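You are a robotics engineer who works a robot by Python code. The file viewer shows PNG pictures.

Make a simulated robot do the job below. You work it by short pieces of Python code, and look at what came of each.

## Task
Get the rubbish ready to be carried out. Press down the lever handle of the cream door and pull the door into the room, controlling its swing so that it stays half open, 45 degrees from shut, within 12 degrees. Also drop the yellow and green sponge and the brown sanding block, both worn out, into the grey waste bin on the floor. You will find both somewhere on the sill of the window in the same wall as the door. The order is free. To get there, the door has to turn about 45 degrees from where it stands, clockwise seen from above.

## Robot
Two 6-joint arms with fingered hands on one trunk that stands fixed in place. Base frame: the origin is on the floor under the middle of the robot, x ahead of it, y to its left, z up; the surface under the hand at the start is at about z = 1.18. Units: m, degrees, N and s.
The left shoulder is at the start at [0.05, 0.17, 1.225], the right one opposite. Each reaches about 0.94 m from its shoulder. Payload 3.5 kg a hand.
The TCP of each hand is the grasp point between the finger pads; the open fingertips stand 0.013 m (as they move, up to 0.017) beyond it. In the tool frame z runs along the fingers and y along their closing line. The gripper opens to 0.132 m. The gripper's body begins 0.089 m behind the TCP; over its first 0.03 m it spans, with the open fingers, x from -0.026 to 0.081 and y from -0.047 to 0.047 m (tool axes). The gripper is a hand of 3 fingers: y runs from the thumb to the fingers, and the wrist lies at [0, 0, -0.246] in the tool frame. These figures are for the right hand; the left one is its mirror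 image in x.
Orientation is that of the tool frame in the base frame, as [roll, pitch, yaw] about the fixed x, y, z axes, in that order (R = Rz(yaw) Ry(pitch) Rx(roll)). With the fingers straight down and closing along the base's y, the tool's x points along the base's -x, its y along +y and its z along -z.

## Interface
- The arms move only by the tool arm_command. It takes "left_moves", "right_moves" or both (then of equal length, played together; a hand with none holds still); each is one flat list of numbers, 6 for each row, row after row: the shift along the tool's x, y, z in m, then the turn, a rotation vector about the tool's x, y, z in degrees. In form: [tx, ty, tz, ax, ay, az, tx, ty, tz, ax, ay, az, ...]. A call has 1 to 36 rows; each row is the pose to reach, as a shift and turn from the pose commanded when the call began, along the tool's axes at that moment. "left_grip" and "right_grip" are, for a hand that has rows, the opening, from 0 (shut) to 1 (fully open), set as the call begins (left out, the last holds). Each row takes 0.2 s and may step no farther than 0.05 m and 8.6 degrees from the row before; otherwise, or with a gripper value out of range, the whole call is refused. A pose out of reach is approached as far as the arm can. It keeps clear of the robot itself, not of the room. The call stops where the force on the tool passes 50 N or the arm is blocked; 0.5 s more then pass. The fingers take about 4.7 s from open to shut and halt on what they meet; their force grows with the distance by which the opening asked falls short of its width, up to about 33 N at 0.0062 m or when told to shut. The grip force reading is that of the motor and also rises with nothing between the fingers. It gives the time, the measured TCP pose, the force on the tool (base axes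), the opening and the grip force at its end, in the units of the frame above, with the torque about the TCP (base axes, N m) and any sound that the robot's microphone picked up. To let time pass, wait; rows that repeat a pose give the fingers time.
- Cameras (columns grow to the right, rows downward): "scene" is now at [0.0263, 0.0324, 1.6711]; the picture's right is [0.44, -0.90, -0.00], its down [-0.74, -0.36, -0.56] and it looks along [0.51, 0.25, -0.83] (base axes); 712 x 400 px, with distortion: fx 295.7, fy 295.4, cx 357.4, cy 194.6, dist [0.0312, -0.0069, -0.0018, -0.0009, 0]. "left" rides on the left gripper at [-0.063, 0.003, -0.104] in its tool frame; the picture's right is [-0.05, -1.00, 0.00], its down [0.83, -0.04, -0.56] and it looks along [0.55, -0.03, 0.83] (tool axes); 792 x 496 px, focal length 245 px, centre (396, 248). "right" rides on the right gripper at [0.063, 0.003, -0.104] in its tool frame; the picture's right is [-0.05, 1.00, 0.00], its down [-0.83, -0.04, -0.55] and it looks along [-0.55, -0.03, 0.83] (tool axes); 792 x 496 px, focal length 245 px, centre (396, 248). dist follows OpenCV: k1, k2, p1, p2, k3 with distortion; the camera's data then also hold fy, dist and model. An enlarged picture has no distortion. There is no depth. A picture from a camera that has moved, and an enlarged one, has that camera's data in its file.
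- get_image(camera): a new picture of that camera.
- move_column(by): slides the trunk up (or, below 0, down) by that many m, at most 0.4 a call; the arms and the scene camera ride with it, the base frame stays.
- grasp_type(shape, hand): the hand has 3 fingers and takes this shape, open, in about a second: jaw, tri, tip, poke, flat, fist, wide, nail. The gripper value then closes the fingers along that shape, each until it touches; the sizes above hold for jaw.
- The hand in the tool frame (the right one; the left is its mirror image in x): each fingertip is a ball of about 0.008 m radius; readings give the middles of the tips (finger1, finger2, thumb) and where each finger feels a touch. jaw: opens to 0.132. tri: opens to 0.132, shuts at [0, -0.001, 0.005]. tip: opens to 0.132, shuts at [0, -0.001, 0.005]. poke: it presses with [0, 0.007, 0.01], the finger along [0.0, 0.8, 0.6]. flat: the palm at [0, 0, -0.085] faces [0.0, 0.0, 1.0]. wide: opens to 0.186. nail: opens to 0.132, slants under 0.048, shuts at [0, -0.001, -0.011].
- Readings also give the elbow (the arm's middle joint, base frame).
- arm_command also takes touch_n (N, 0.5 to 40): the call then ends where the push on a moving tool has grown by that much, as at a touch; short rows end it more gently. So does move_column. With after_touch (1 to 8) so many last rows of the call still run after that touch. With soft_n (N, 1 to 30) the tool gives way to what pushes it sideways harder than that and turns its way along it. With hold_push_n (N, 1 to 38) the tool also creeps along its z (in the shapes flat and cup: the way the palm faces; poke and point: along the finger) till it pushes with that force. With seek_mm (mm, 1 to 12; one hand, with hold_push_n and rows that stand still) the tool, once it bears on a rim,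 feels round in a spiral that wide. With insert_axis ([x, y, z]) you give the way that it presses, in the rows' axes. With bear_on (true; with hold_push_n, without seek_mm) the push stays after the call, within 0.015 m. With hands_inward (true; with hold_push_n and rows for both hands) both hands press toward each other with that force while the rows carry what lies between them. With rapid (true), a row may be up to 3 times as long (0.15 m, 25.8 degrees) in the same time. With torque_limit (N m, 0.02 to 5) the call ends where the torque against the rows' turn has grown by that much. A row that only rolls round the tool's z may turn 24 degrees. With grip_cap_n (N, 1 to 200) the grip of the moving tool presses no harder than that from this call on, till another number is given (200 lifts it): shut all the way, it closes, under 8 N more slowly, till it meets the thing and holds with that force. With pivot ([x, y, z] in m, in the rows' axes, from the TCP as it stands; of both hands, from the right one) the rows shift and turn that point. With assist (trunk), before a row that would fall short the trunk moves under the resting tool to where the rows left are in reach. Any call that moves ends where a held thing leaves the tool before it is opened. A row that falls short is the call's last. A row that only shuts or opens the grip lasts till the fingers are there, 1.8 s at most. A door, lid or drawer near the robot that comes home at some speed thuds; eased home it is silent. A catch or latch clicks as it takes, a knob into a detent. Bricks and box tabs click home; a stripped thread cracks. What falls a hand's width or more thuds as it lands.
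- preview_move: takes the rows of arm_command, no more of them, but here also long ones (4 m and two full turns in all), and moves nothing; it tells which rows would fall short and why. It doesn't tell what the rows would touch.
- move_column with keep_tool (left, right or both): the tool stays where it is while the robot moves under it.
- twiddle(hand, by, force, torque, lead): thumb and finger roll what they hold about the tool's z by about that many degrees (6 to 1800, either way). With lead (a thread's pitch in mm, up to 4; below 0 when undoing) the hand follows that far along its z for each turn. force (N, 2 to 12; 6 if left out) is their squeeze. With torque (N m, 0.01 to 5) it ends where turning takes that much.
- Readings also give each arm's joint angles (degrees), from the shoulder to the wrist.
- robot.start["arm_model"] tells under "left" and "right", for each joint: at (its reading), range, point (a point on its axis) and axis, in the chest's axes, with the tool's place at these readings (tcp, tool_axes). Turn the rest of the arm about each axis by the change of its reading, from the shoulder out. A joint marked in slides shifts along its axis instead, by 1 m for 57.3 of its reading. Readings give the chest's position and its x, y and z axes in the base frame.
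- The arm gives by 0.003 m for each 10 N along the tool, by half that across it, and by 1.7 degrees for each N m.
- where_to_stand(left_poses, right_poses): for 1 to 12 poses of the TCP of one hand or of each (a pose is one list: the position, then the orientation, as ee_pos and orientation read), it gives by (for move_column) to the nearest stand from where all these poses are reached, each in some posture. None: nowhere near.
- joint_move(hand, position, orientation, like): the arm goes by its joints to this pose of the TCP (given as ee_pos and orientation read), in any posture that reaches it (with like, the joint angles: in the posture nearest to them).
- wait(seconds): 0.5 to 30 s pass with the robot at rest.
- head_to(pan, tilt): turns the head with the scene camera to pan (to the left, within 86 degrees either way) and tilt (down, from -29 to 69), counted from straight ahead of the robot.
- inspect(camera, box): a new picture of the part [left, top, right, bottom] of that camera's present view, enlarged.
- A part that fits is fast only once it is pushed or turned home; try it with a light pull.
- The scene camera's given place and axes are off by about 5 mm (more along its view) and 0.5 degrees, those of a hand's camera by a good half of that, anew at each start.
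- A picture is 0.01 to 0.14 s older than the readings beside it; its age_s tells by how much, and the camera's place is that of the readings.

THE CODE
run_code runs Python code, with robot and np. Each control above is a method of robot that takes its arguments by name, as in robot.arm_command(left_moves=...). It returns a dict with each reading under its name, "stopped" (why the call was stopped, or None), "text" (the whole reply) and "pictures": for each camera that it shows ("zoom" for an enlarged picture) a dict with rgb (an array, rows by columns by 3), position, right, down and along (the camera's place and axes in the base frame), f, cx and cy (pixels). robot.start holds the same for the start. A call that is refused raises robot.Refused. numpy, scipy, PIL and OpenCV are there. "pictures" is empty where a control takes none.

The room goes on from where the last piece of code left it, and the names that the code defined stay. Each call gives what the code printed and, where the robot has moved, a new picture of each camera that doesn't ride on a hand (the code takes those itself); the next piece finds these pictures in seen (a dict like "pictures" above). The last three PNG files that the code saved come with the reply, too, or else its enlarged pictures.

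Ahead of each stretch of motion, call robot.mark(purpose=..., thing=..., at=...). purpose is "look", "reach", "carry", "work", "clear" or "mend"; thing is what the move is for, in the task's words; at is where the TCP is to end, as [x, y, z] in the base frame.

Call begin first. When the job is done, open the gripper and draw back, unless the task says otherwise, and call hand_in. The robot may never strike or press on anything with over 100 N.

Request:
begin()

```text
The code runs in /workdir/runs/start0.
clock: 0.0
left_ee_pos: [0.5612, 0.1693, 1.2189]
left_orientation: [-179.9, 0.0, 180.0]
left_contact_force: [-0.4, 0.0, -0.1]
left_moment: [0.05, -0.01, -0.01]
left_gripper_width: 0.1321
left_grip_force: 0.1
left_shape: jaw
left_fingertips: [[-0.0116, 0.0737, 0.0052], [0.0117, 0.0739, 0.0047], [0.0006, -0.0751, 0.0034]]
left_joint angles: [0.0, 115.2, 0.0, 8.3, 0.0, -115.2, 90.0]
left_elbow: [0.4712, 0.1682, 1.4231]
right_ee_pos: [0.6829, -0.1691, 1.2194]
right_orientation: [180.0, 0.0, 180.0]
right_contact_force: [-0.1, 0.2, 0.1]
right_moment: [-0.04, 0.01, -0.02]
right_gripper_width: 0.1318
right_grip_force: 0.0
right_shape: jaw
right_fingertips: [[0.0121, 0.0742, 0.0052], [-0.0123, 0.0742, 0.0049], [-0.0001, -0.0758, 0.0041]]
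right_joint angles: [0.0, 110.9, 0.0, 14.7, 0.0, -110.9, -90.0]
right_elbow: [0.5883, -0.1685, 1.4287]
trunk travel left (down, up): [-0.71, 0.0]
chest position: [0.0008, 0.0005, 1.2252]
chest axes: [[1.0, 0.0, -0.0003], [0.0, 1.0, 0.0], [0.0003, 0.0, 1.0]]
head pan, tilt: [26.2, 55.7]
at 0 s; pictures: scene
```

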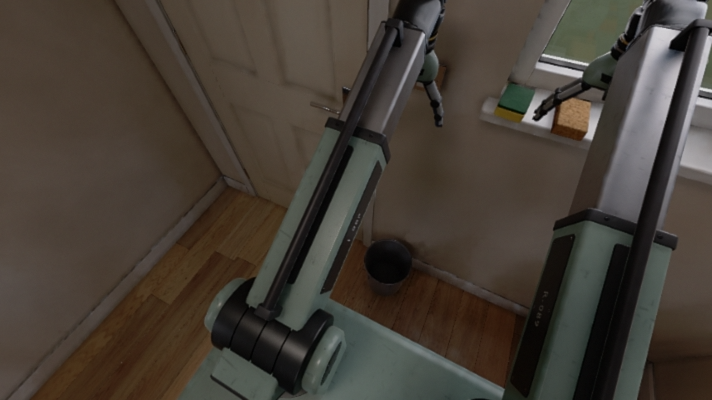

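```python
from PIL import Image
import json
print(robot.start.keys())
print(robot.start['arm_model'])
P0=robot.start['pictures']['scene']
print({k:v for k,v in P0.items() if k!='rgb'})
def save(p,n,s=1):
    im=Image.fromarray(p['rgb'].astype(np.uint8))
    if s!=1: im=im.resize((int(im.width*s),int(im.height*s)),Image.LANCZOS)
    im.save(n)
L0=robot.get_image(camera='left')['pictures']['left']
R0=robot.get_image(camera='right')['pictures']['right']
save(P0,'s.png',2);save(L0,'l.png',1.5);save(R0,'r.png',1.5)
for p in (L0,R0): print({k:v for k,v in p.items() if k!='rgb'})
```

```text
dict_keys(['stopped', 'text', 'clock', 'left_ee_pos', 'left_orientation', 'left_contact_force', 'left_moment', 'left_gripper_width', 'left_grip_force', 'left_shape', 'left_fingertips', 'left_joint angles', 'left_elbow', 'right_ee_pos', 'right_orientation', 'right_contact_force', 'right_moment', 'right_gripper_width', 'right_grip_force', 'right_shape', 'right_fingertips', 'right_joint angles', 'right_elbow', 'trunk travel left (down, up)', 'chest position', 'chest axes', 'head pan, tilt', 'pictures', 'arm_model'])
{'left': {'at': [0.0, 115.16, 0.01, 8.31, -0.01, -115.16, 89.99], 'range': [[-107.0, 107.0], [38.0, 138.0], [0.0, 0.0], [0.0, 16.0], [-164.0, 164.0], [-115.0, 115.0], [-172.0, 172.0]], 'point': [[0.0497, 0.17, -0.1293], [0.0497, 0.17, 0.0007], [0.3212, 0.17, 0.1284], [0.4706, 0.17, 0.1986], [0.4706, 0.17, 0.1986], [0.5611, 0.17, 0.2411], [0.5611, 0.17, 0.1761]], 'axis': [[-0.0003, 0.0, 1.0], [0.0, -1.0, 0.0], [0.0, 0.0, 0.0], [0.905, 0.0, 0.4254], [-0.905, 0.0, -0.4254], [0.0, -1.0, -0.0001], [-0.0003, -0.0001, 1.0]], 'slides': [False, False, False, True, False, False, False], 'tcp': [0.5612, 0.17, -0.0052], 'tool_axes': [[-1.0, 0.0001, -0.0003], [0.0001, 1.0, 0.0001], [0.0003, 0.0001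, -1.0]]}, 'right': {'at': [0.0, 110.86, 0.0, 14.71, 0.0, -110.87, -89.99], 'range': [[-107.0, 107.0], [38.0, 138.0], [0.0, 0.0], [0.0, 16.0], [-164.0, 164.0], [-115.0, 115.0], [-172.0, 172.0]], 'point': [[0.0497, -0.17, -0.1293], [0.0497, -0.17, 0.0007], [0.33, -0.17, 0.1076], [0.5885, -0.17, 0.2062], [0.5885, -0.17, 0.2062], [0.682, -0.17, 0.2419], [0.682, -0.17, 0.1769]], 'axis': [[0.0003, 0.0, -1.0], [0.0, -1.0, 0.0], [0.0, 0.0, 0.0], [0.9344, 0.0, 0.3563], [0.9344, 0.0, 0.3563], [0.0, -1.0, 0.0], [0.0001, 0.0, -1.0]], 'slides': [False, False, False, True, False, False, False], 'tcp': [0.682, -0.17, -0.0045], 'tool_axes': [[-1.0, 0.0002, -0.0001], [0.0002, 1.0, 0.0], [0.0001, 0.0, -1.0]]}}
{'position': array([0.0263, 0.0324, 1.6711]), 'right': array([ 4.416e-01, -8.972e-01, -1.000e-04]), 'down': array([-0.7414, -0.3648, -0.5632]), 'along': array([ 0.5053,  0.2488, -0.8263]), 'f': 295.7, 'cx': 357.4, 'cy': 194.6, 'fy': 295.4, 'dist': array([ 0.0312, -0.0069, -0.0018, -0.0009,  0.    ]), 'model': 'radial', 'age_s': 0.033}
{'position': array([0.6239, 0.1714, 1.3212]), 'right': array([ 0.0522, -0.9987,  0.0013]), 'down': array([-0.83  , -0.0426,  0.5561]), 'along': array([-0.5553, -0.0301, -0.8311]), 'f': 244.6, 'cx': 396.0, 'cy': 248.0, 'age_s': 0.021}
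{'position': array([ 0.6209, -0.1674,  1.3236]), 'right': array([5.200e-02, 9.986e-01, 6.000e-04]), 'down': array([ 0.8302, -0.0435,  0.5556]), 'along': array([ 0.555 , -0.0284, -0.8314]), 'f': 244.6, 'cx': 396.0, 'cy': 248.0, 'age_s': 0.047}
at 0 s; pictures: s.png, l.png, r.png
```

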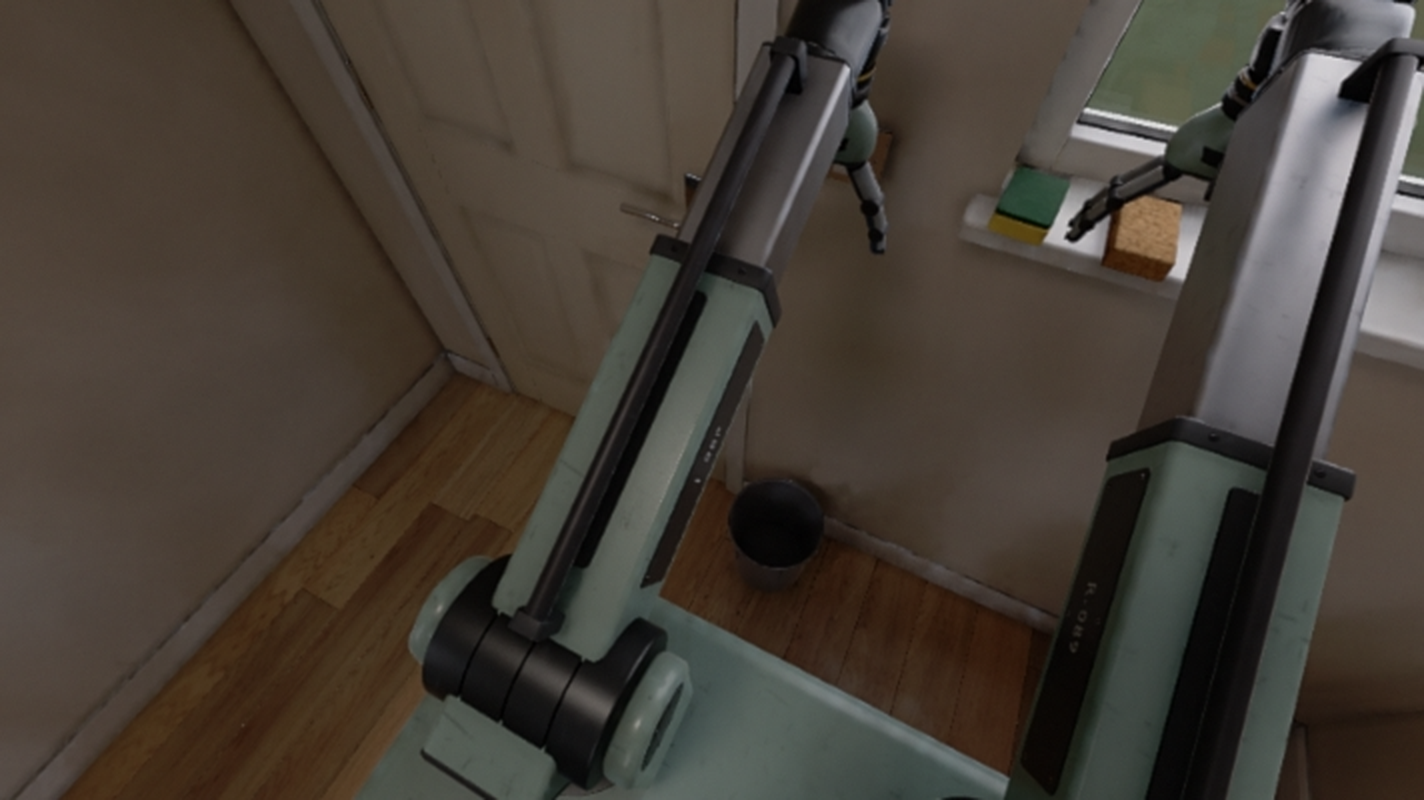

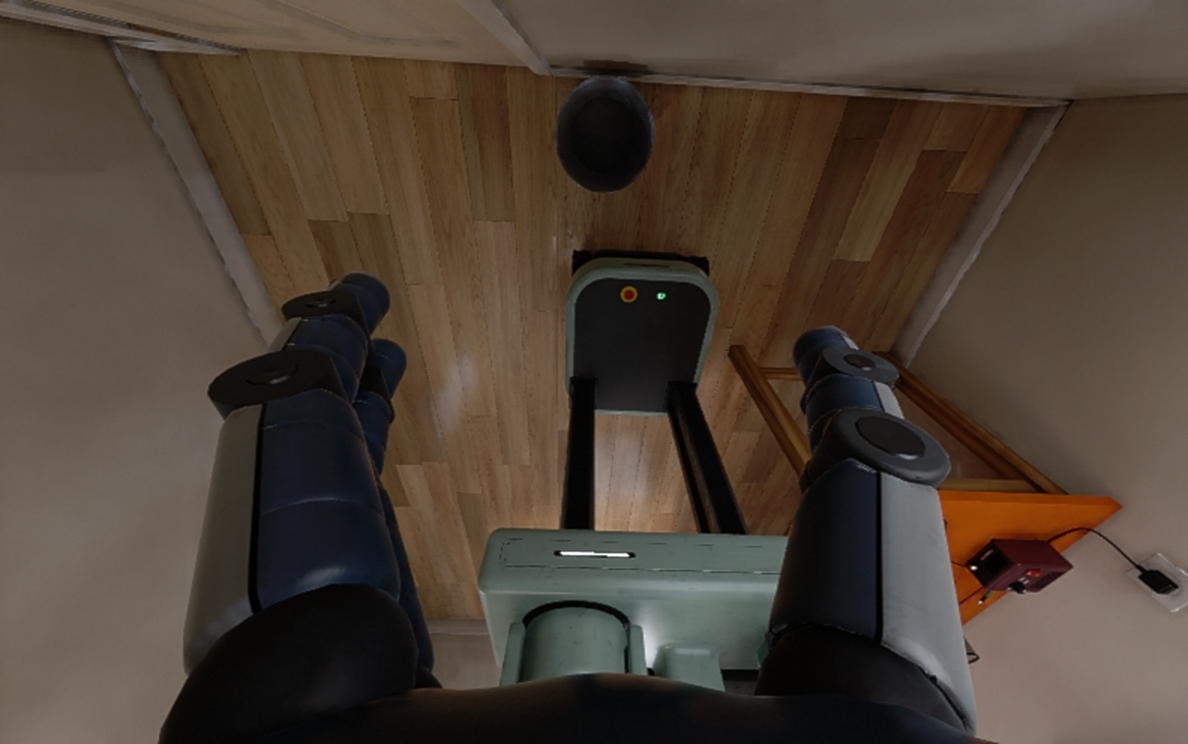

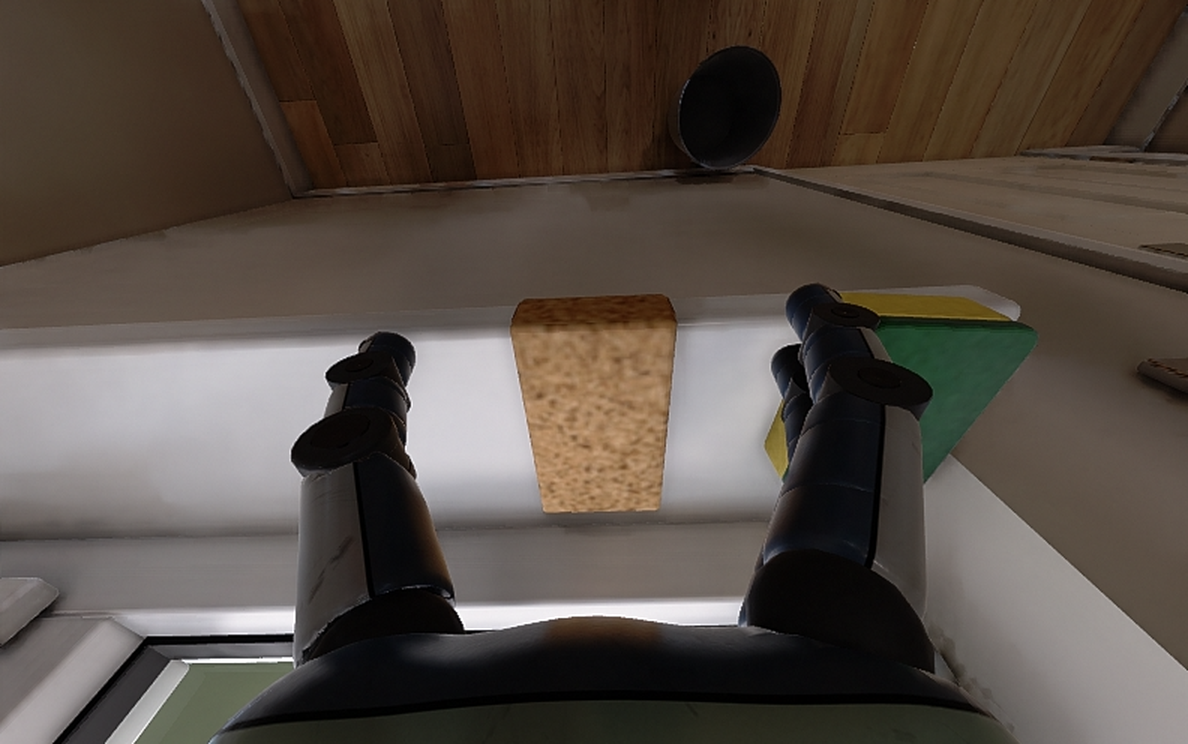

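```python
import cv2
from scipy.spatial.transform import Rotation as Rot
def ray(p,u,v):
    if 'dist' in p and p.get('dist') is not None:
        K=np.array([[p['f'],0,p['cx']],[0,p.get('fy',p['f']),p['cy']],[0,0,1]])
        x,y=cv2.undistortPoints(np.array([[[u,v]]],float),K,np.array(p['dist'])).ravel()
    else:
        x=(u-p['cx'])/p['f'];y=(v-p['cy'])/p.get('fy',p['f'])
    d=np.array(p['right'])*x+np.array(p['down'])*y+np.array(p['along'])
    return np.array(p['position']),d/np.linalg.norm(d)
def hit(p,u,v,ax,val):
    o,d=ray(p,u,v);t=(val-o[ax])/d[ax];return o+t*d
def tri(*obs):
    A=np.zeros((3,3));b=np.zeros(3);rs=[]
    for p,u,v in obs:
        o,d=ray(p,u,v);M=np.eye(3)-np.outer(d,d);A+=M;b+=M@o;rs.append((o,M))
    X=np.linalg.solve(A,b)
    return X,[float(np.linalg.norm(M@(X-o))) for o,M in rs]
def proj(p,X):
    q=np.array(X)-p['position'];x=q@p['right']/(q@p['along']);y=q@p['down']/(q@p['along'])
    if 'dist' in p and p.get('dist') is not None:
        k1,k2,p1,p2,k3=p['dist'];r2=x*x+y*y;s=1+k1*r2+k2*r2*r2+k3*r2**3
        x,y=x*s+2*p1*x*y+p2*(r2+2*x*x),y*s+p1*(r2+2*y*y)+2*p2*x*y
    return np.array([p['cx']+p['f']*x,p['cy']+p.get('fy',p['f'])*y])
def zoom(cam,box,n,g=1.0):
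    z=robot.inspect(camera=cam,box=box)['pictures']['zoom']
    im=(255*(z['rgb']/255.)**g).astype(np.uint8)
    Image.fromarray(im).save(n);print(n,z['rgb'].shape,z['f'],z['cx'],z['cy']);return z
np.set_printoptions(precision=4,suppress=True)
Z1=zoom('scene',[470,60,620,160],'z1.png',.7)
Z2=zoom('scene',[290,70,380,130],'z2.png',.6)
Z3=zoom('scene',[340,220,460,310],'z3.png',.5)
```

```text
z1.png (398, 712, 3) 1181.6 -382.2 531.8
z2.png (398, 712, 3) 1979.8 504.9 828.5
z3.png (398, 712, 3) 1310.1 167.7 -112.6
at 0 s; pictures: z1.png, z2.png, z3.png
```

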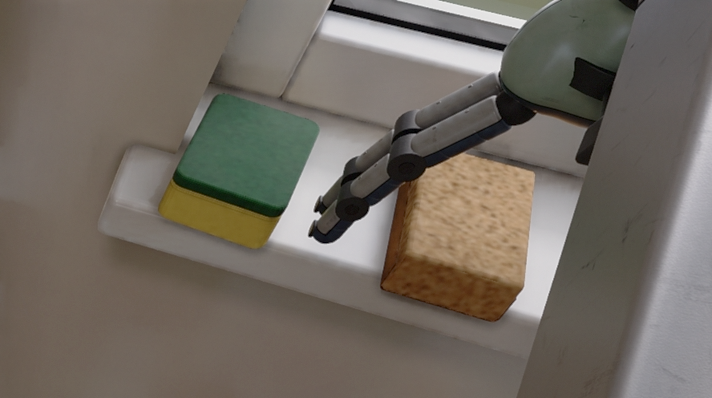

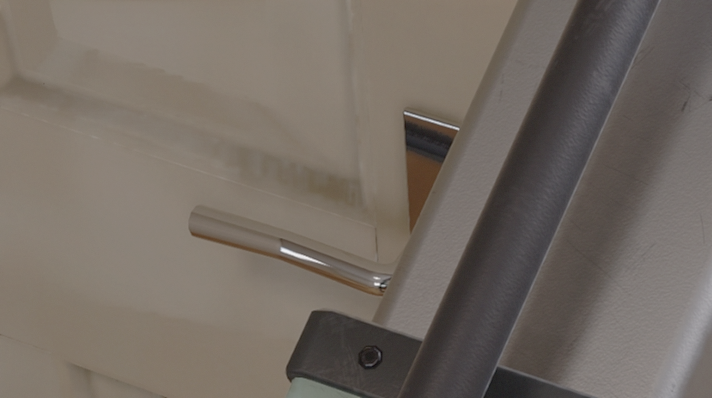

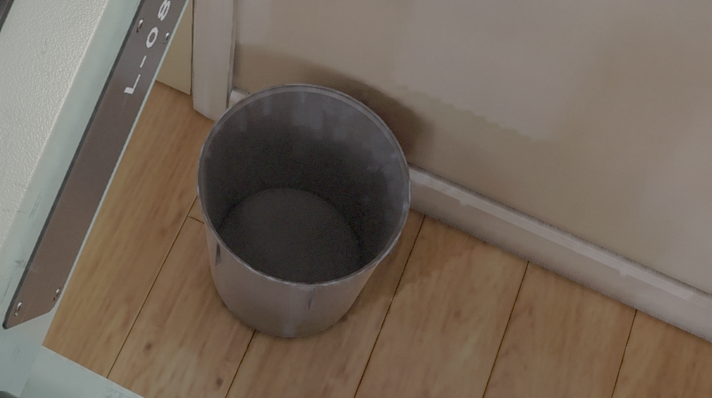

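```python
ZR1=zoom('right',[310,170,710,370],'z1.png',.7)
ZR2=zoom('right',[400,10,580,130],'z2.png',.5)
ZL1=zoom('left',[320,25,490,140],'z3.png',.5)
```

```text
z1.png (496, 792, 3) 484.4 170.3 204.4
z2.png (496, 792, 3) 1011.2 7.5 983.7
z3.png (496, 792, 3) 1055.2 357.2 961.8
at 0 s; pictures: z1.png, z2.png, z3.png
```

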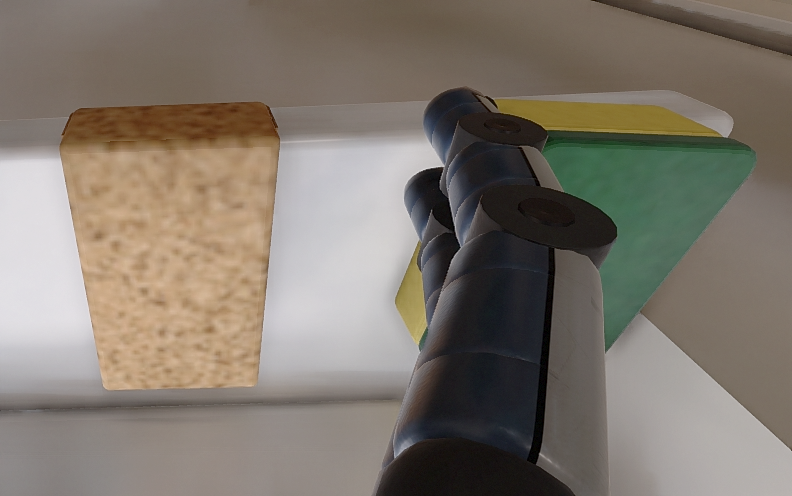

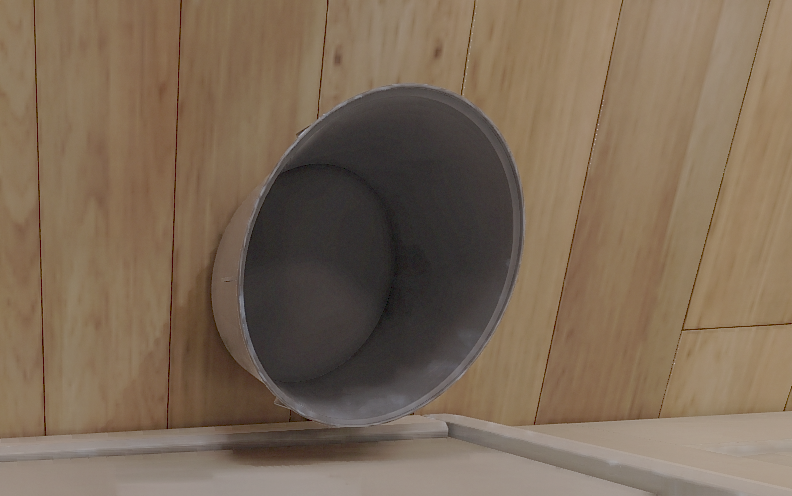

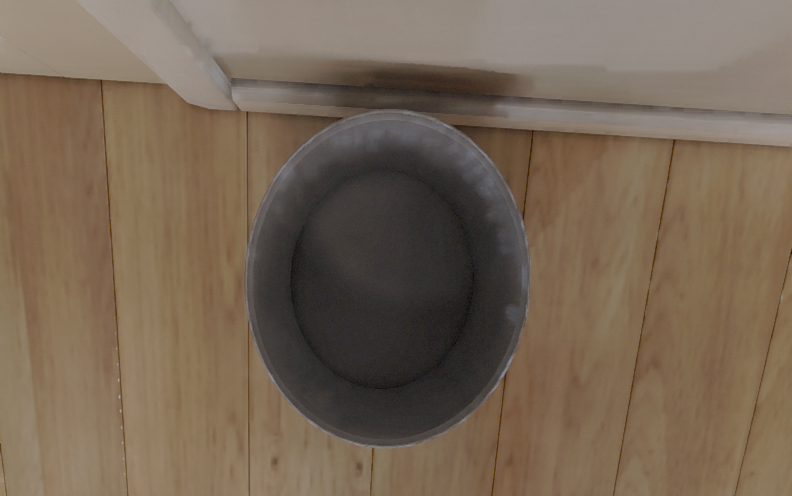

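```python
from scipy.optimize import least_squares
rim=[(Z3,[(295,85),(198,180),(410,190),(305,286),(235,104),(381,121),(232,254),(378,261)]),
(ZR2,[(400,85),(524,215),(350,426),(240,290),(300,136),(470,366),(485,117),(268,384)]),
(ZL1,[(390,110),(246,280),(530,275),(385,447),(290,160),(485,160),(291,402),(485,398)])]
def res(x):
    r=[]
    for p,pts in rim:
        for u,v in pts:
            X=hit(p,u,v,2,x[2]);r.append(np.hypot(X[0]-x[0],X[1]-x[1])-x[3])
    return r
s=least_squares(res,[.5,.15,.3,.11]);print('bin',s.x,np.abs(s.fun).max())
print('bin bottom',[hit(ZL1,u,v,2,0.005) for u,v in [(292,280),(474,280),(385,170),(383,388)]])
print('skirt',[hit(ZL1,u,v,2,0) for u,v in [(247,112),(533,131),(790,146)]])
print('door bottom',[hit(ZL1,u,v,2,0) for u,v in [(2,72),(165,84),(190,104),(235,110)]])
print('door bottom L0',[hit(L0,u/1.5,v/1.5,2,0) for u,v in [(246,49),(400,58),(525,66),(240,55),(160,52)]])
print('scene', [hit(P0,u/2,v/2,2,0) for u,v in [(513,391),(575,416),(456,373),(830,537),(1050,633),(30,797)]])
print('Z3', [hit(Z3,u,v,2,0) for u,v in [(158,82),(192,96),(194,108),(212,120),(424,213),(710,338)]])
# block
for n,a,b in [('top near L',(402,258),(280,140)),('top near R',(523,288),(61,147)),('top far R',(535,170),(104,389)),('bot near L',(382,288),(268,103)),('bot near R',(499,321),(75,110))]:
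    print(n,tri((Z1,*a),(ZR1,*b)))
for n,a,b in [('sp top near L',(174,175),(755,150)),('sp bot near L',(160,213),(668,106))]:
    print(n,tri((Z1,*a),(ZR1,*b)))
```

```text
bin [0.6022 0.1462 0.2583 0.1195] 0.01134762108977136
bin bottom [array([0.5993, 0.2368, 0.005 ]), array([0.6093, 0.0463, 0.005 ]), array([0.6965, 0.1456, 0.005 ]), array([0.5047, 0.135 , 0.005 ])]
skirt [array([0.7351, 0.2835, 0.    ]), array([0.7352, 0.0017, 0.    ]), array([ 0.7369, -0.255 ,  0.    ])]
door bottom [array([0.753 , 0.5189, 0.    ]), array([0.7522, 0.3626, 0.    ]), array([0.7383, 0.339 , 0.    ]), array([0.736 , 0.2952, 0.    ])]
door bottom L0 [array([0.7497, 1.1256, 0.    ]), array([0.7526, 0.7113, 0.    ]), array([0.7536, 0.3685, 0.    ]), array([0.7361, 1.1479, 0.    ]), array([0.731, 1.363, 0.   ])]
scene [array([0.7384, 1.1472, 0.    ]), array([0.7473, 0.9031, 0.    ]), array([0.7131, 1.3685, 0.    ]), array([0.7278, 0.0032, 0.    ]), array([ 0.7376, -0.6062,  0.    ]), array([-0.6494,  1.4319,  0.    ])]
Z3 [array([0.746, 0.402, 0.   ]), array([0.7477, 0.35  , 0.    ]), array([0.7326, 0.3397, 0.    ]), array([0.7274, 0.3097, 0.    ]), array([0.7309, 0.0023, 0.    ]), array([ 0.7358, -0.374 ,  0.    ])]
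top near L (array([ 0.6797, -0.1423,  1.2041]), [0.002072217380835612, 0.0020722173808355436])
top near R (array([ 0.6785, -0.2025,  1.2064]), [0.0026771919257109963, 0.0026771919257111065])
top far R (array([ 0.7547, -0.1954,  1.2279]), [0.00021151366276922864, 0.00021151366276922812])
bot near L (array([ 0.6777, -0.1423,  1.1826]), [0.002286783068142205, 0.002286783068142491])
bot near R (array([ 0.6777, -0.2033,  1.1824]), [0.0034310670752063467, 0.003431067075206361])
sp top near L (array([ 0.6897, -0.0125,  1.2065]), [9.251437391812747e-06, 9.251437391670873e-06])
sp bot near L (array([ 0.6877, -0.0145,  1.1801]), [0.00015780927981038246, 0.0001578092798102825])
at 0 s; pictures: none, as the robot has not moved
```

```python
for z in (1.205,1.21,1.215):
    print(z,'block scene',[hit(Z1,u,v,2,z) for u,v in [(402,258),(523,288),(535,170)]])
    print(z,'block right',[hit(ZR1,u,v,2,z) for u,v in [(280,140),(61,147),(104,389),(257,386)]])
    print(z,'sponge scene',[hit(Z1,u,v,2,z) for u,v in [(171,177),(281,213),(321,121),(217,92)]])
print('sill',[hit(Z1,u,v,2,1.18) for u,v in [(105,205),(126,147),(178,152),(212,85),(283,102),(520,325),(580,178)]])
print('sill R',[hit(ZR1,u,v,2,1.18) for u,v in [(0,150),(400,135),(0,410),(390,399),(395,300),(732,125)]])
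print('switch',[hit(P0,u/2,v/2,0,0.745) for u,v in [(893,133),(884,182),(832,178)]])
print('lever',[hit(Z2,u,v,0,0.70) for u,v in [(193,221),(385,283)]],hit(Z2,404,110,0,0.745))
Z4=zoom('scene',[485,70,605,145],'z1.png',.7)
ZR3=zoom('right',[560,60,792,300],'z2.png',.6)
ZR4=zoom('right',[0,200,400,496],'z3.png',.7)
```

```text
1.205 block scene [array([ 0.6761, -0.1432,  1.205 ]), array([ 0.6804, -0.206 ,  1.205 ]), array([ 0.7926, -0.207 ,  1.205 ])]
1.205 block right [array([ 0.6807, -0.1407,  1.205 ]), array([ 0.6797, -0.2003,  1.205 ]), array([ 0.7863, -0.2022,  1.205 ]), array([ 0.7876, -0.1419,  1.205 ])]
1.205 sponge scene [array([ 0.6892, -0.0114,  1.205 ]), array([ 0.6851, -0.0757,  1.205 ]), array([ 0.7846, -0.0846,  1.205 ]), array([ 0.786 , -0.0208,  1.205 ])]
1.21 block scene [array([ 0.6692, -0.1413,  1.21  ]), array([ 0.6734, -0.2035,  1.21  ]), array([ 0.7844, -0.2045,  1.21  ])]
1.21 block right [array([ 0.6782, -0.1419,  1.21  ]), array([ 0.6772, -0.1989,  1.21  ]), array([ 0.7793, -0.2007,  1.21  ]), array([ 0.7806, -0.143 ,  1.21  ])]
1.21 sponge scene [array([ 0.682 , -0.0109,  1.21  ]), array([ 0.678 , -0.0745,  1.21  ]), array([ 0.7765, -0.0834,  1.21  ]), array([ 0.7778, -0.0202,  1.21  ])]
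1.215 block scene [array([ 0.6622, -0.1394,  1.215 ]), array([ 0.6663, -0.2009,  1.215 ]), array([ 0.7762, -0.2019,  1.215 ])]
1.215 block right [array([ 0.6757, -0.143 ,  1.215 ]), array([ 0.6747, -0.1975,  1.215 ]), array([ 0.7723, -0.1992,  1.215 ]), array([ 0.7735, -0.144 ,  1.215 ])]
1.215 sponge scene [array([ 0.6749, -0.0104,  1.215 ]), array([ 0.6709, -0.0733,  1.215 ]), array([ 0.7683, -0.0821,  1.215 ]), array([ 0.7697, -0.0197,  1.215 ])]
sill [array([0.6799, 0.0176, 1.18  ]), array([0.7418, 0.0184, 1.18  ]), array([ 0.7515, -0.0127,  1.18  ]), array([ 0.8331, -0.0192,  1.18  ]), array([ 0.8351, -0.0653,  1.18  ]), array([ 0.6823, -0.2189,  1.18  ]), array([ 0.8378, -0.2458,  1.18  ])]
sill R [array([ 0.6921, -0.2276,  1.18  ]), array([ 0.6935, -0.0962,  1.18  ]), array([ 0.8352, -0.2633,  1.18  ]), array([ 0.8364, -0.0713,  1.18  ]), array([ 0.7688, -0.0826,  1.18  ]), array([0.6956, 0.0097, 1.18  ])]
switch [array([0.745 , 0.1356, 1.2314]), array([0.745 , 0.1299, 1.1614]), array([0.745 , 0.2016, 1.145 ])]
lever [array([0.7   , 0.5424, 1.0073]), array([0.7   , 0.4306, 1.009 ])] [0.745  0.4405 1.0766]
z1.png (398, 712, 3) 1572.4 -627.3 655.0
z2.png (496, 792, 3) 505.6 -26.4 388.5
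z3.png (496, 792, 3) 409.9 663.6 80.4
at 0 s; pictures: z1.png, z2.png, z3.png
```

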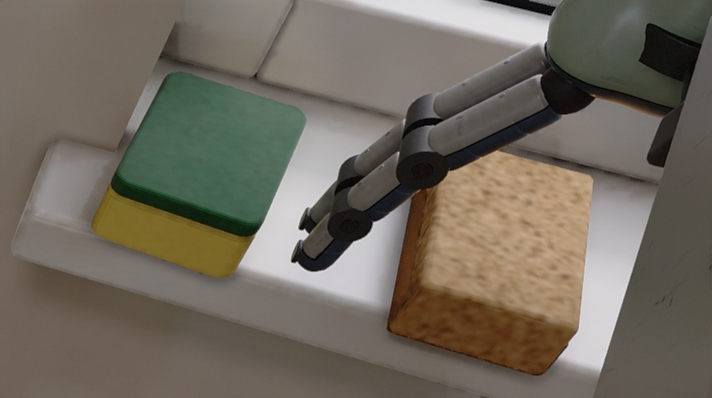

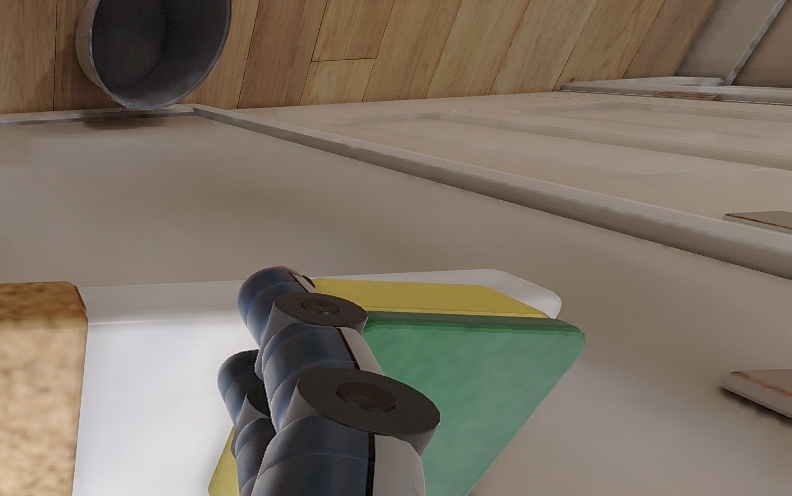

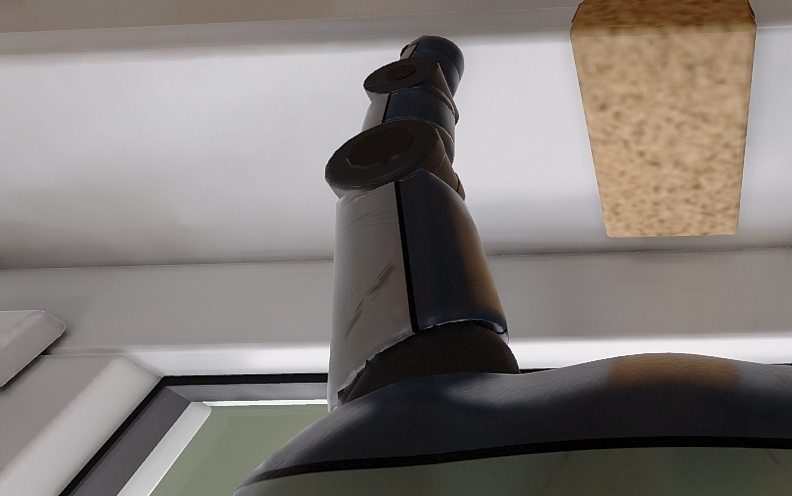

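```python
from scipy.interpolate import PchipInterpolator
from scipy.spatial.transform import RotationSpline
S=dict(robot.start)
def pose(h,s=None):
    s=s or S
    return np.array(s[h+'_ee_pos'],float),Rot.from_euler('xyz',s[h+'_orientation'],degrees=True)
RD=Rot.from_matrix(np.diag([-1.,1,-1]))
def Rz(a): return Rot.from_euler('z',a,degrees=True)
def Ry(a): return Rot.from_euler('y',a,degrees=True)
def Rx(a): return Rot.from_euler('x',a,degrees=True)
def down(tilt,yaw=0): return Rz(yaw)*Ry(-tilt)*RD
def path(start,wps,n):
    W=[start]+[(np.array(p,float),r) for p,r in wps]
    d=[0]
    for a,b in zip(W[:-1],W[1:]):
        d.append(d[-1]+max(np.linalg.norm(a[0]-b[0]),np.degrees((a[1].inv()*b[1]).magnitude())*.05/8.6,1e-4))
    d=np.array(d)/d[-1]
    P=PchipInterpolator(d,np.array([w[0] for w in W]))
    Q=PchipInterpolator(d,np.array([(W[0][1].inv()*w[1]).as_rotvec() for w in W]))
    t=(np.arange(n)+.5)/n; v=np.minimum(1,np.minimum(t,1-t)/.3); s=np.cumsum(v)/v.sum()
    return [(P(x),W[0][1]*Rot.from_rotvec(Q(x))) for x in s]
def rows(start,poses):
    out=[];p0,r0=start
    for p,r in poses:
        out+=list(r0.inv().apply(p-p0))+list(np.degrees((r0.inv()*r).as_rotvec()))
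    return [float(x) for x in out]
def steps(start,poses):
    W=[start]+poses
    return max(np.linalg.norm(a[0]-b[0]) for a,b in zip(W[:-1],W[1:])),max(np.degrees((a[1].inv()*b[1]).magnitude()) for a,b in zip(W[:-1],W[1:]))
def upd(r,hands=('left','right')):
    S.update({k:v for k,v in r.items() if k!='pictures'})
    print('t',r.get('clock'),'stopped',r['stopped'],{k:v for k,v in r.items() if 'sound' in k or 'heard' in k})
    for h in hands:
        print(h,*[f"{k}={S.get(h+'_'+k)}" for k in ('ee_pos','orientation','contact_force','moment','gripper_width','grip_force','joint angles')])
    return r
def arm(h,p,r,zs=None):
    zs=zs or S['chest position'][2]
    w=np.array(p)-r.apply([0,0,.246]);d=w-np.array([.05,.17 if h=='left' else -.17,zs]);L=np.linalg.norm(d)
    return dict(wrist=w.round(3),L=round(L,3),yaw=round(np.degrees(np.arctan2(d[1],d[0])),1),pitch=round(np.degrees(np.arcsin(d[2]/L)),1),bend=round(np.degrees(np.arccos(d@r.apply([0,0,1])/L)),1))
gB=(np.array([.727,-.171,1.2035]),down(12,0))
gS=(np.array([.712,-.045,1.2045]),down(28,-5.5))
print(arm('right',*gB),arm('left',*gS))
pr=path(pose('right'),[([.715,-.171,1.219],down(9)),gB],9)
pl=path(pose('left'),[([.615,.075,1.255],down(22,-4))],9)
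print(steps(pose('right'),pr),steps(pose('left'),pl))
print(robot.preview_move(left_moves=rows(pose('left'),pl),right_moves=rows(pose('right'),pr))['text'])
```

```text
{'wrist': array([ 0.676, -0.171,  1.444]), 'L': np.float64(0.663), 'yaw': np.float64(-0.1), 'pitch': np.float64(19.3), 'bend': np.float64(97.3)} {'wrist': array([ 0.597, -0.034,  1.422]), 'L': np.float64(0.616), 'yaw': np.float64(-20.4), 'pitch': np.float64(18.6), 'bend': np.float64(81.5)}
(np.float64(0.009240551600479433), np.float64(1.9556748941876039)) (np.float64(0.018065076269128184), np.float64(3.5294302174381693))
every row is in reach
left fingertips at the last pose, as now bent (base frame): [[0.633, 0.149, 1.255], [0.611, 0.15, 1.246], [0.612, 0.001, 1.251]]
right fingertips at the last pose, as now bent (base frame): [[0.716, -0.098, 1.196], [0.739, -0.098, 1.201], [0.727, -0.247, 1.2]]
at 0 s; pictures: scene
```

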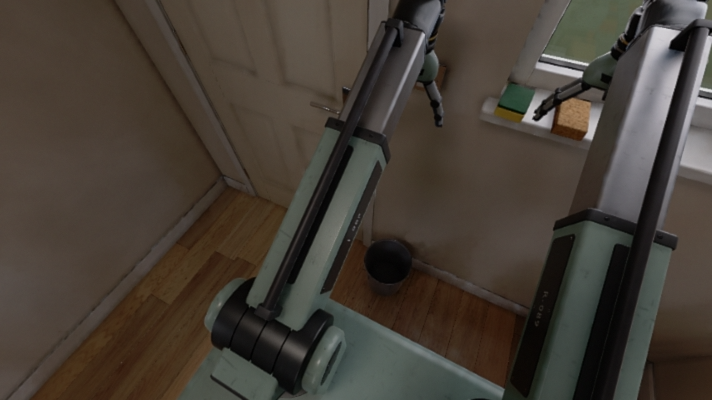

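```python
robot.mark(purpose='reach',thing='brown sanding block',at=[float(x) for x in gB[0]])
r=upd(robot.arm_command(left_moves=rows(pose('left'),pl),right_moves=rows(pose('right'),pr),left_grip=0.68,right_grip=0.64))
print(r['text'])
R1=robot.get_image(camera='right')['pictures']['right'];save(R1,'r.png',1.5)
L1=robot.get_image(camera='left')['pictures']['left'];save(L1,'l.png',1.5)
```

```text
t 3.0 stopped None {}
left ee_pos=[0.6159, 0.0758, 1.254] orientation=[-179.9, 21.8, 175.9] contact_force=[0.9, -0.6, 0.2] moment=[0.02, 0.01, 0.02] gripper_width=0.0874 grip_force=0.0 joint angles=[-10.4, 118.2, 0.0, 7.3, -2.2, -96.4, 95.6]
right ee_pos=[0.7275, -0.1714, 1.204] orientation=[-180.0, 11.9, 180.0] contact_force=[-1.0, -0.8, -0.8] moment=[0.0, 0.02, 0.01] gripper_width=0.0832 grip_force=0.2 joint angles=[0.1, 109.4, 0.0, 14.0, 0.0, -97.6, -90.1]
clock: 3.0
left_ee_pos: [0.6159, 0.0758, 1.254]
left_orientation: [-179.9, 21.8, 175.9]
left_contact_force: [0.9, -0.6, 0.2]
left_moment: [0.02, 0.01, 0.02]
left_gripper_width: 0.0874
left_grip_force: 0.0
left_shape: jaw
left_fingertips: [[-0.0117, 0.0532, 0.006], [0.0119, 0.0527, 0.0052], [-0.0003, -0.0541, 0.0036]]
left_joint angles: [-10.4, 118.2, 0.0, 7.3, -2.2, -96.4, 95.6]
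left_elbow: [0.4387, 0.1001, 1.4367]
right_ee_pos: [0.7275, -0.1714, 1.204]
right_orientation: [-180.0, 11.9, 180.0]
right_contact_force: [-1.0, -0.8, -0.8]
right_moment: [0.0, 0.02, 0.01]
right_gripper_width: 0.0832
right_grip_force: 0.2
right_shape: jaw
right_fingertips: [[0.0123, 0.0506, 0.0052], [-0.012, 0.0491, 0.0051], [-0.0009, -0.0508, 0.0042]]
right_joint angles: [0.1, 109.4, 0.0, 14.0, 0.0, -97.6, -90.1]
right_elbow: [0.5836, -0.1719, 1.4121]
left joints allow a turn about the tool's z of: [260.0, -70.0]
right joints allow a turn about the tool's z of: [260.0, -80.0]
trunk travel left (down, up): [-0.71, 0.0]
chest position: [0.0008, 0.0004, 1.2252]
chest axes: [[1.0, 0.0, -0.0003], [0.0, 1.0, 0.0001], [0.0003, -0.0001, 1.0]]
head pan, tilt: [26.2, 55.7]
at 3 s; pictures: scene, r.png, l.png
```

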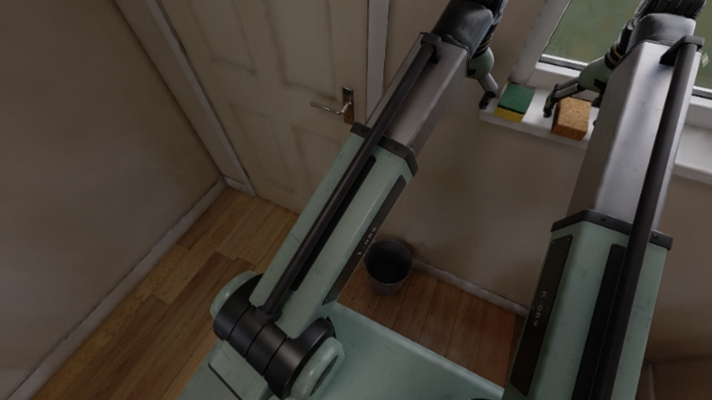

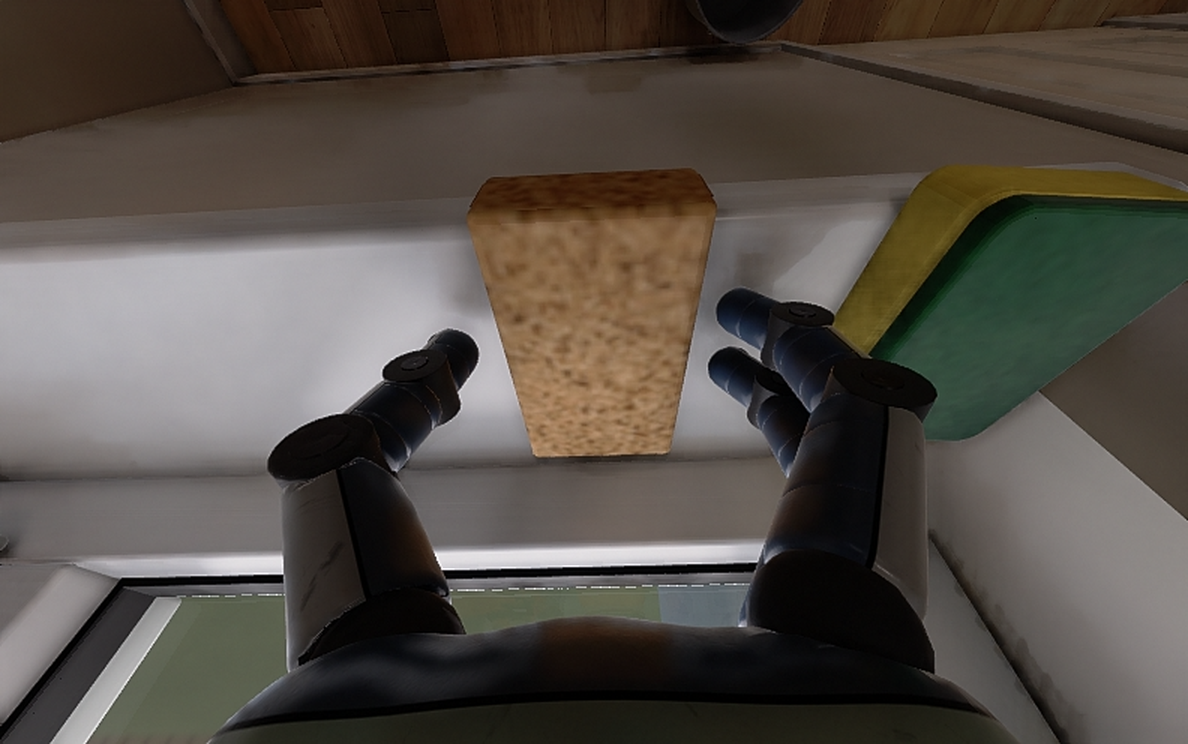

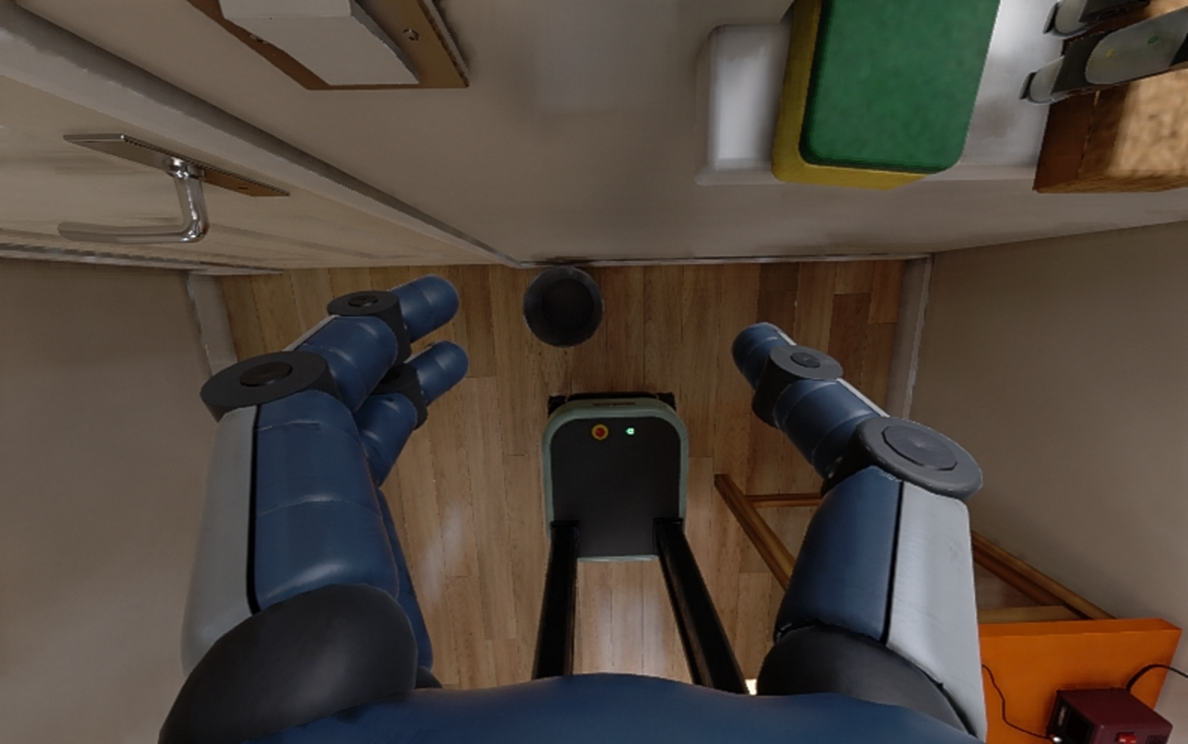

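```python
ZH1=zoom('scene',[295,78,380,132],'z1.png',.6)
ZH2=zoom('left',[20,70,210,185],'z2.png',.6)
print('sponge L1',[hit(L1,u/1.5,v/1.5,2,1.207) for u,v in [(808,160),(958,168),(998,2),(836,2)]])
print('sponge L1 bottom',[hit(L1,u/1.5,v/1.5,2,1.182) for u,v in [(771,180),(793,10)]])
print('sponge R1',[hit(R1,u/1.5,v/1.5,2,1.182) for u,v in [(935,166),(836,312)]])
r=upd(robot.arm_command(right_moves=[0]*6,right_grip=0.0,grip_cap_n=14),['right'])
print({k:v for k,v in r.items() if 'touch' in k or 'fingertips' in k})
R2=robot.get_image(camera='right')['pictures']['right'];save(R2,'r.png',1)
```

```text
z1.png (398, 712, 3) 2197.0 502.8 861.0
z2.png (496, 792, 3) 1019.8 1567.3 750.3
sponge L1 [array([ 0.6883, -0.0163,  1.207 ]), array([ 0.6841, -0.0812,  1.207 ]), array([ 0.7436, -0.0862,  1.207 ]), array([ 0.7443, -0.0219,  1.207 ])]
sponge L1 bottom [array([ 0.6877, -0.0131,  1.182 ]), array([ 0.7578, -0.0177,  1.182 ])]
sponge R1 [array([ 0.6818, -0.0756,  1.182 ]), array([ 0.731 , -0.0823,  1.182 ])]
t 5.5 stopped None {}
right ee_pos=[0.7276, -0.1715, 1.204] orientation=[-180.0, 11.9, 180.0] contact_force=[0.5, -0.4, -0.4] moment=[-0.01, 0.0, -0.02] gripper_width=0.0559 grip_force=14.1 joint angles=[0.1, 109.4, 0.0, 14.0, 0.0, -97.6, -90.1]
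{'left_fingertips': [[-0.0117, 0.0532, 0.006], [0.0119, 0.0527, 0.0052], [-0.0003, -0.0541, 0.0036]], 'right_fingertips': [[0.0121, 0.0274, 0.0055], [-0.012, 0.0278, 0.0053], [0.0002, -0.0472, 0.0042]], 'right_touch': [[0.0105, 0.022, 0.0055], [-0.0121, 0.0224, 0.0052], [0.0005, -0.0405, 0.0044]]}
at 6 s; pictures: scene, z1.png, z2.png, r.png
```

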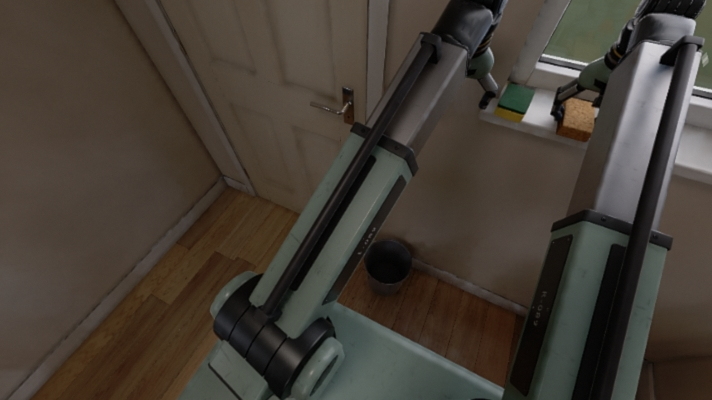

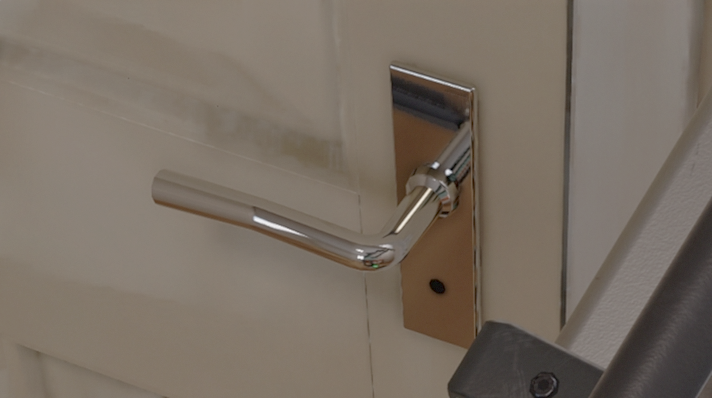

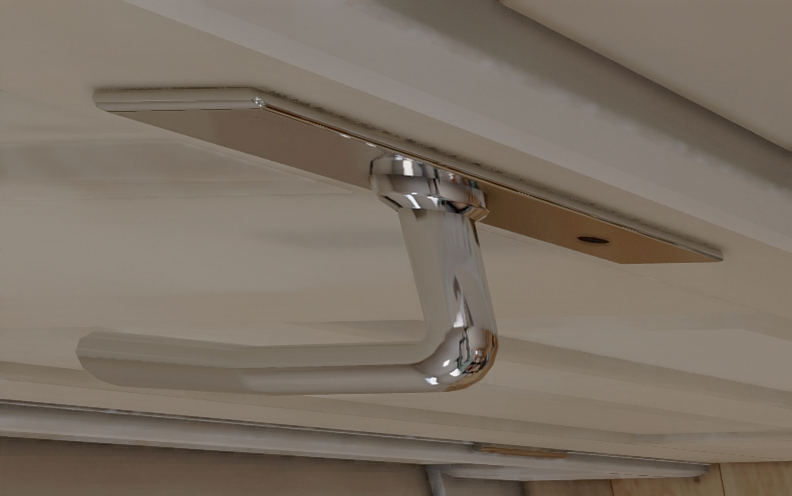

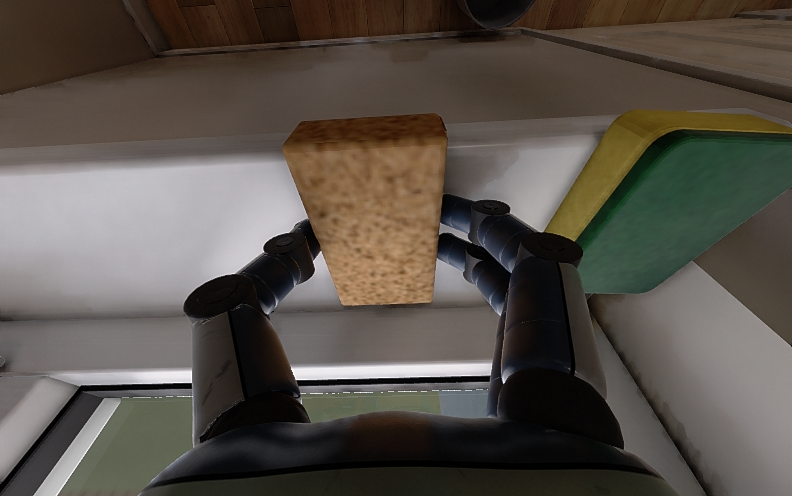

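```python
gS=(np.array([.711,-.0485,1.2045]),down(28,-5.5))
n=13
pr=path(pose('right'),[([.718,-.18,1.238],down(12)),([.65,-.235,1.245],down(12)),([.57,-.25,1.23],down(12))],n)
pl=path(pose('left'),[([.688,-.043,1.25],down(28,-5.5)),gS],n)
print(steps(pose('right'),pr),steps(pose('left'),pl),min(a[0][1]-b[0][1] for a,b in zip(pl,pr)))
for a in pl: print(a[0])
t=robot.preview_move(left_moves=rows(pose('left'),pl),right_moves=rows(pose('right'),pr))['text'];print(t)
if t.startswith('every row'):
    robot.mark(purpose='reach',thing='yellow and green sponge',at=[float(x) for x in gS[0]])
    r=upd(robot.arm_command(left_moves=rows(pose('left'),pl),right_moves=rows(pose('right'),pr)))
    print({k:v for k,v in r.items() if 'touch' in k or 'fingertips' in k})
    R2=robot.get_image(camera='right')['pictures']['right'];save(R2,'r.png',1)
    L2=robot.get_image(camera='left')['pictures']['left'];save(L2,'l.png',1.5)
```

```text
(np.float64(0.026297490733781247), np.float64(0.0449014392493587)) (np.float64(0.02435148644353154), np.float64(1.2508761928167527)) 0.19873101894646536
[0.6175 0.0721 1.254 ]
[0.622  0.0611 1.254 ]
[0.6295 0.0438 1.2539]
[0.6396 0.0217 1.2537]
[0.6507 0.0002 1.2533]
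[ 0.6614 -0.0174  1.2527]
[ 0.6718 -0.031   1.2518]
[ 0.682  -0.04    1.2508]
[ 0.692  -0.0444  1.2476]
[ 0.7005 -0.047   1.2324]
[ 0.7064 -0.0482  1.217 ]
[ 0.7098 -0.0485  1.2075]
[ 0.711  -0.0485  1.2045]
every row is in reach
left fingertips at the last pose, as now bent (base frame): [[0.729, 0.003, 1.207], [0.708, 0.005, 1.195], [0.708, -0.102, 1.202]]
right fingertips at the last pose, as now bent (base frame): [[0.558, -0.223, 1.222], [0.582, -0.223, 1.227], [0.57, -0.297, 1.226]]
t 8.7 stopped None {}
left ee_pos=[0.711, -0.0477, 1.2053] orientation=[179.5, 28.1, 174.6] contact_force=[-0.3, -1.0, 0.2] moment=[-0.01, 0.02, 0.0] gripper_width=0.0874 grip_force=0.1 joint angles=[-20.9, 108.8, 0.0, 11.2, -7.6, -81.7, 104.8]
right ee_pos=[0.5692, -0.251, 1.2292] orientation=[179.9, 11.9, 179.9] contact_force=[-0.1, -0.1, 0.0] moment=[-0.01, -0.02, -0.02] gripper_width=0.0559 grip_force=14.2 joint angles=[9.6, 117.4, 0.0, 6.6, 2.1, -105.6, -98.9]
{'left_fingertips': [[-0.0117, 0.0532, 0.006], [0.0119, 0.0527, 0.0052], [-0.0003, -0.0541, 0.0036]], 'right_fingertips': [[0.0121, 0.0274, 0.0055], [-0.012, 0.0278, 0.0053], [0.0002, -0.0472, 0.0042]], 'right_touch': [[0.0113, 0.0212, 0.0047], [-0.012, 0.0219, 0.0047], [-0.0009, -0.04, 0.0033]]}
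at 9 s; pictures: scene, r.png, l.png
```

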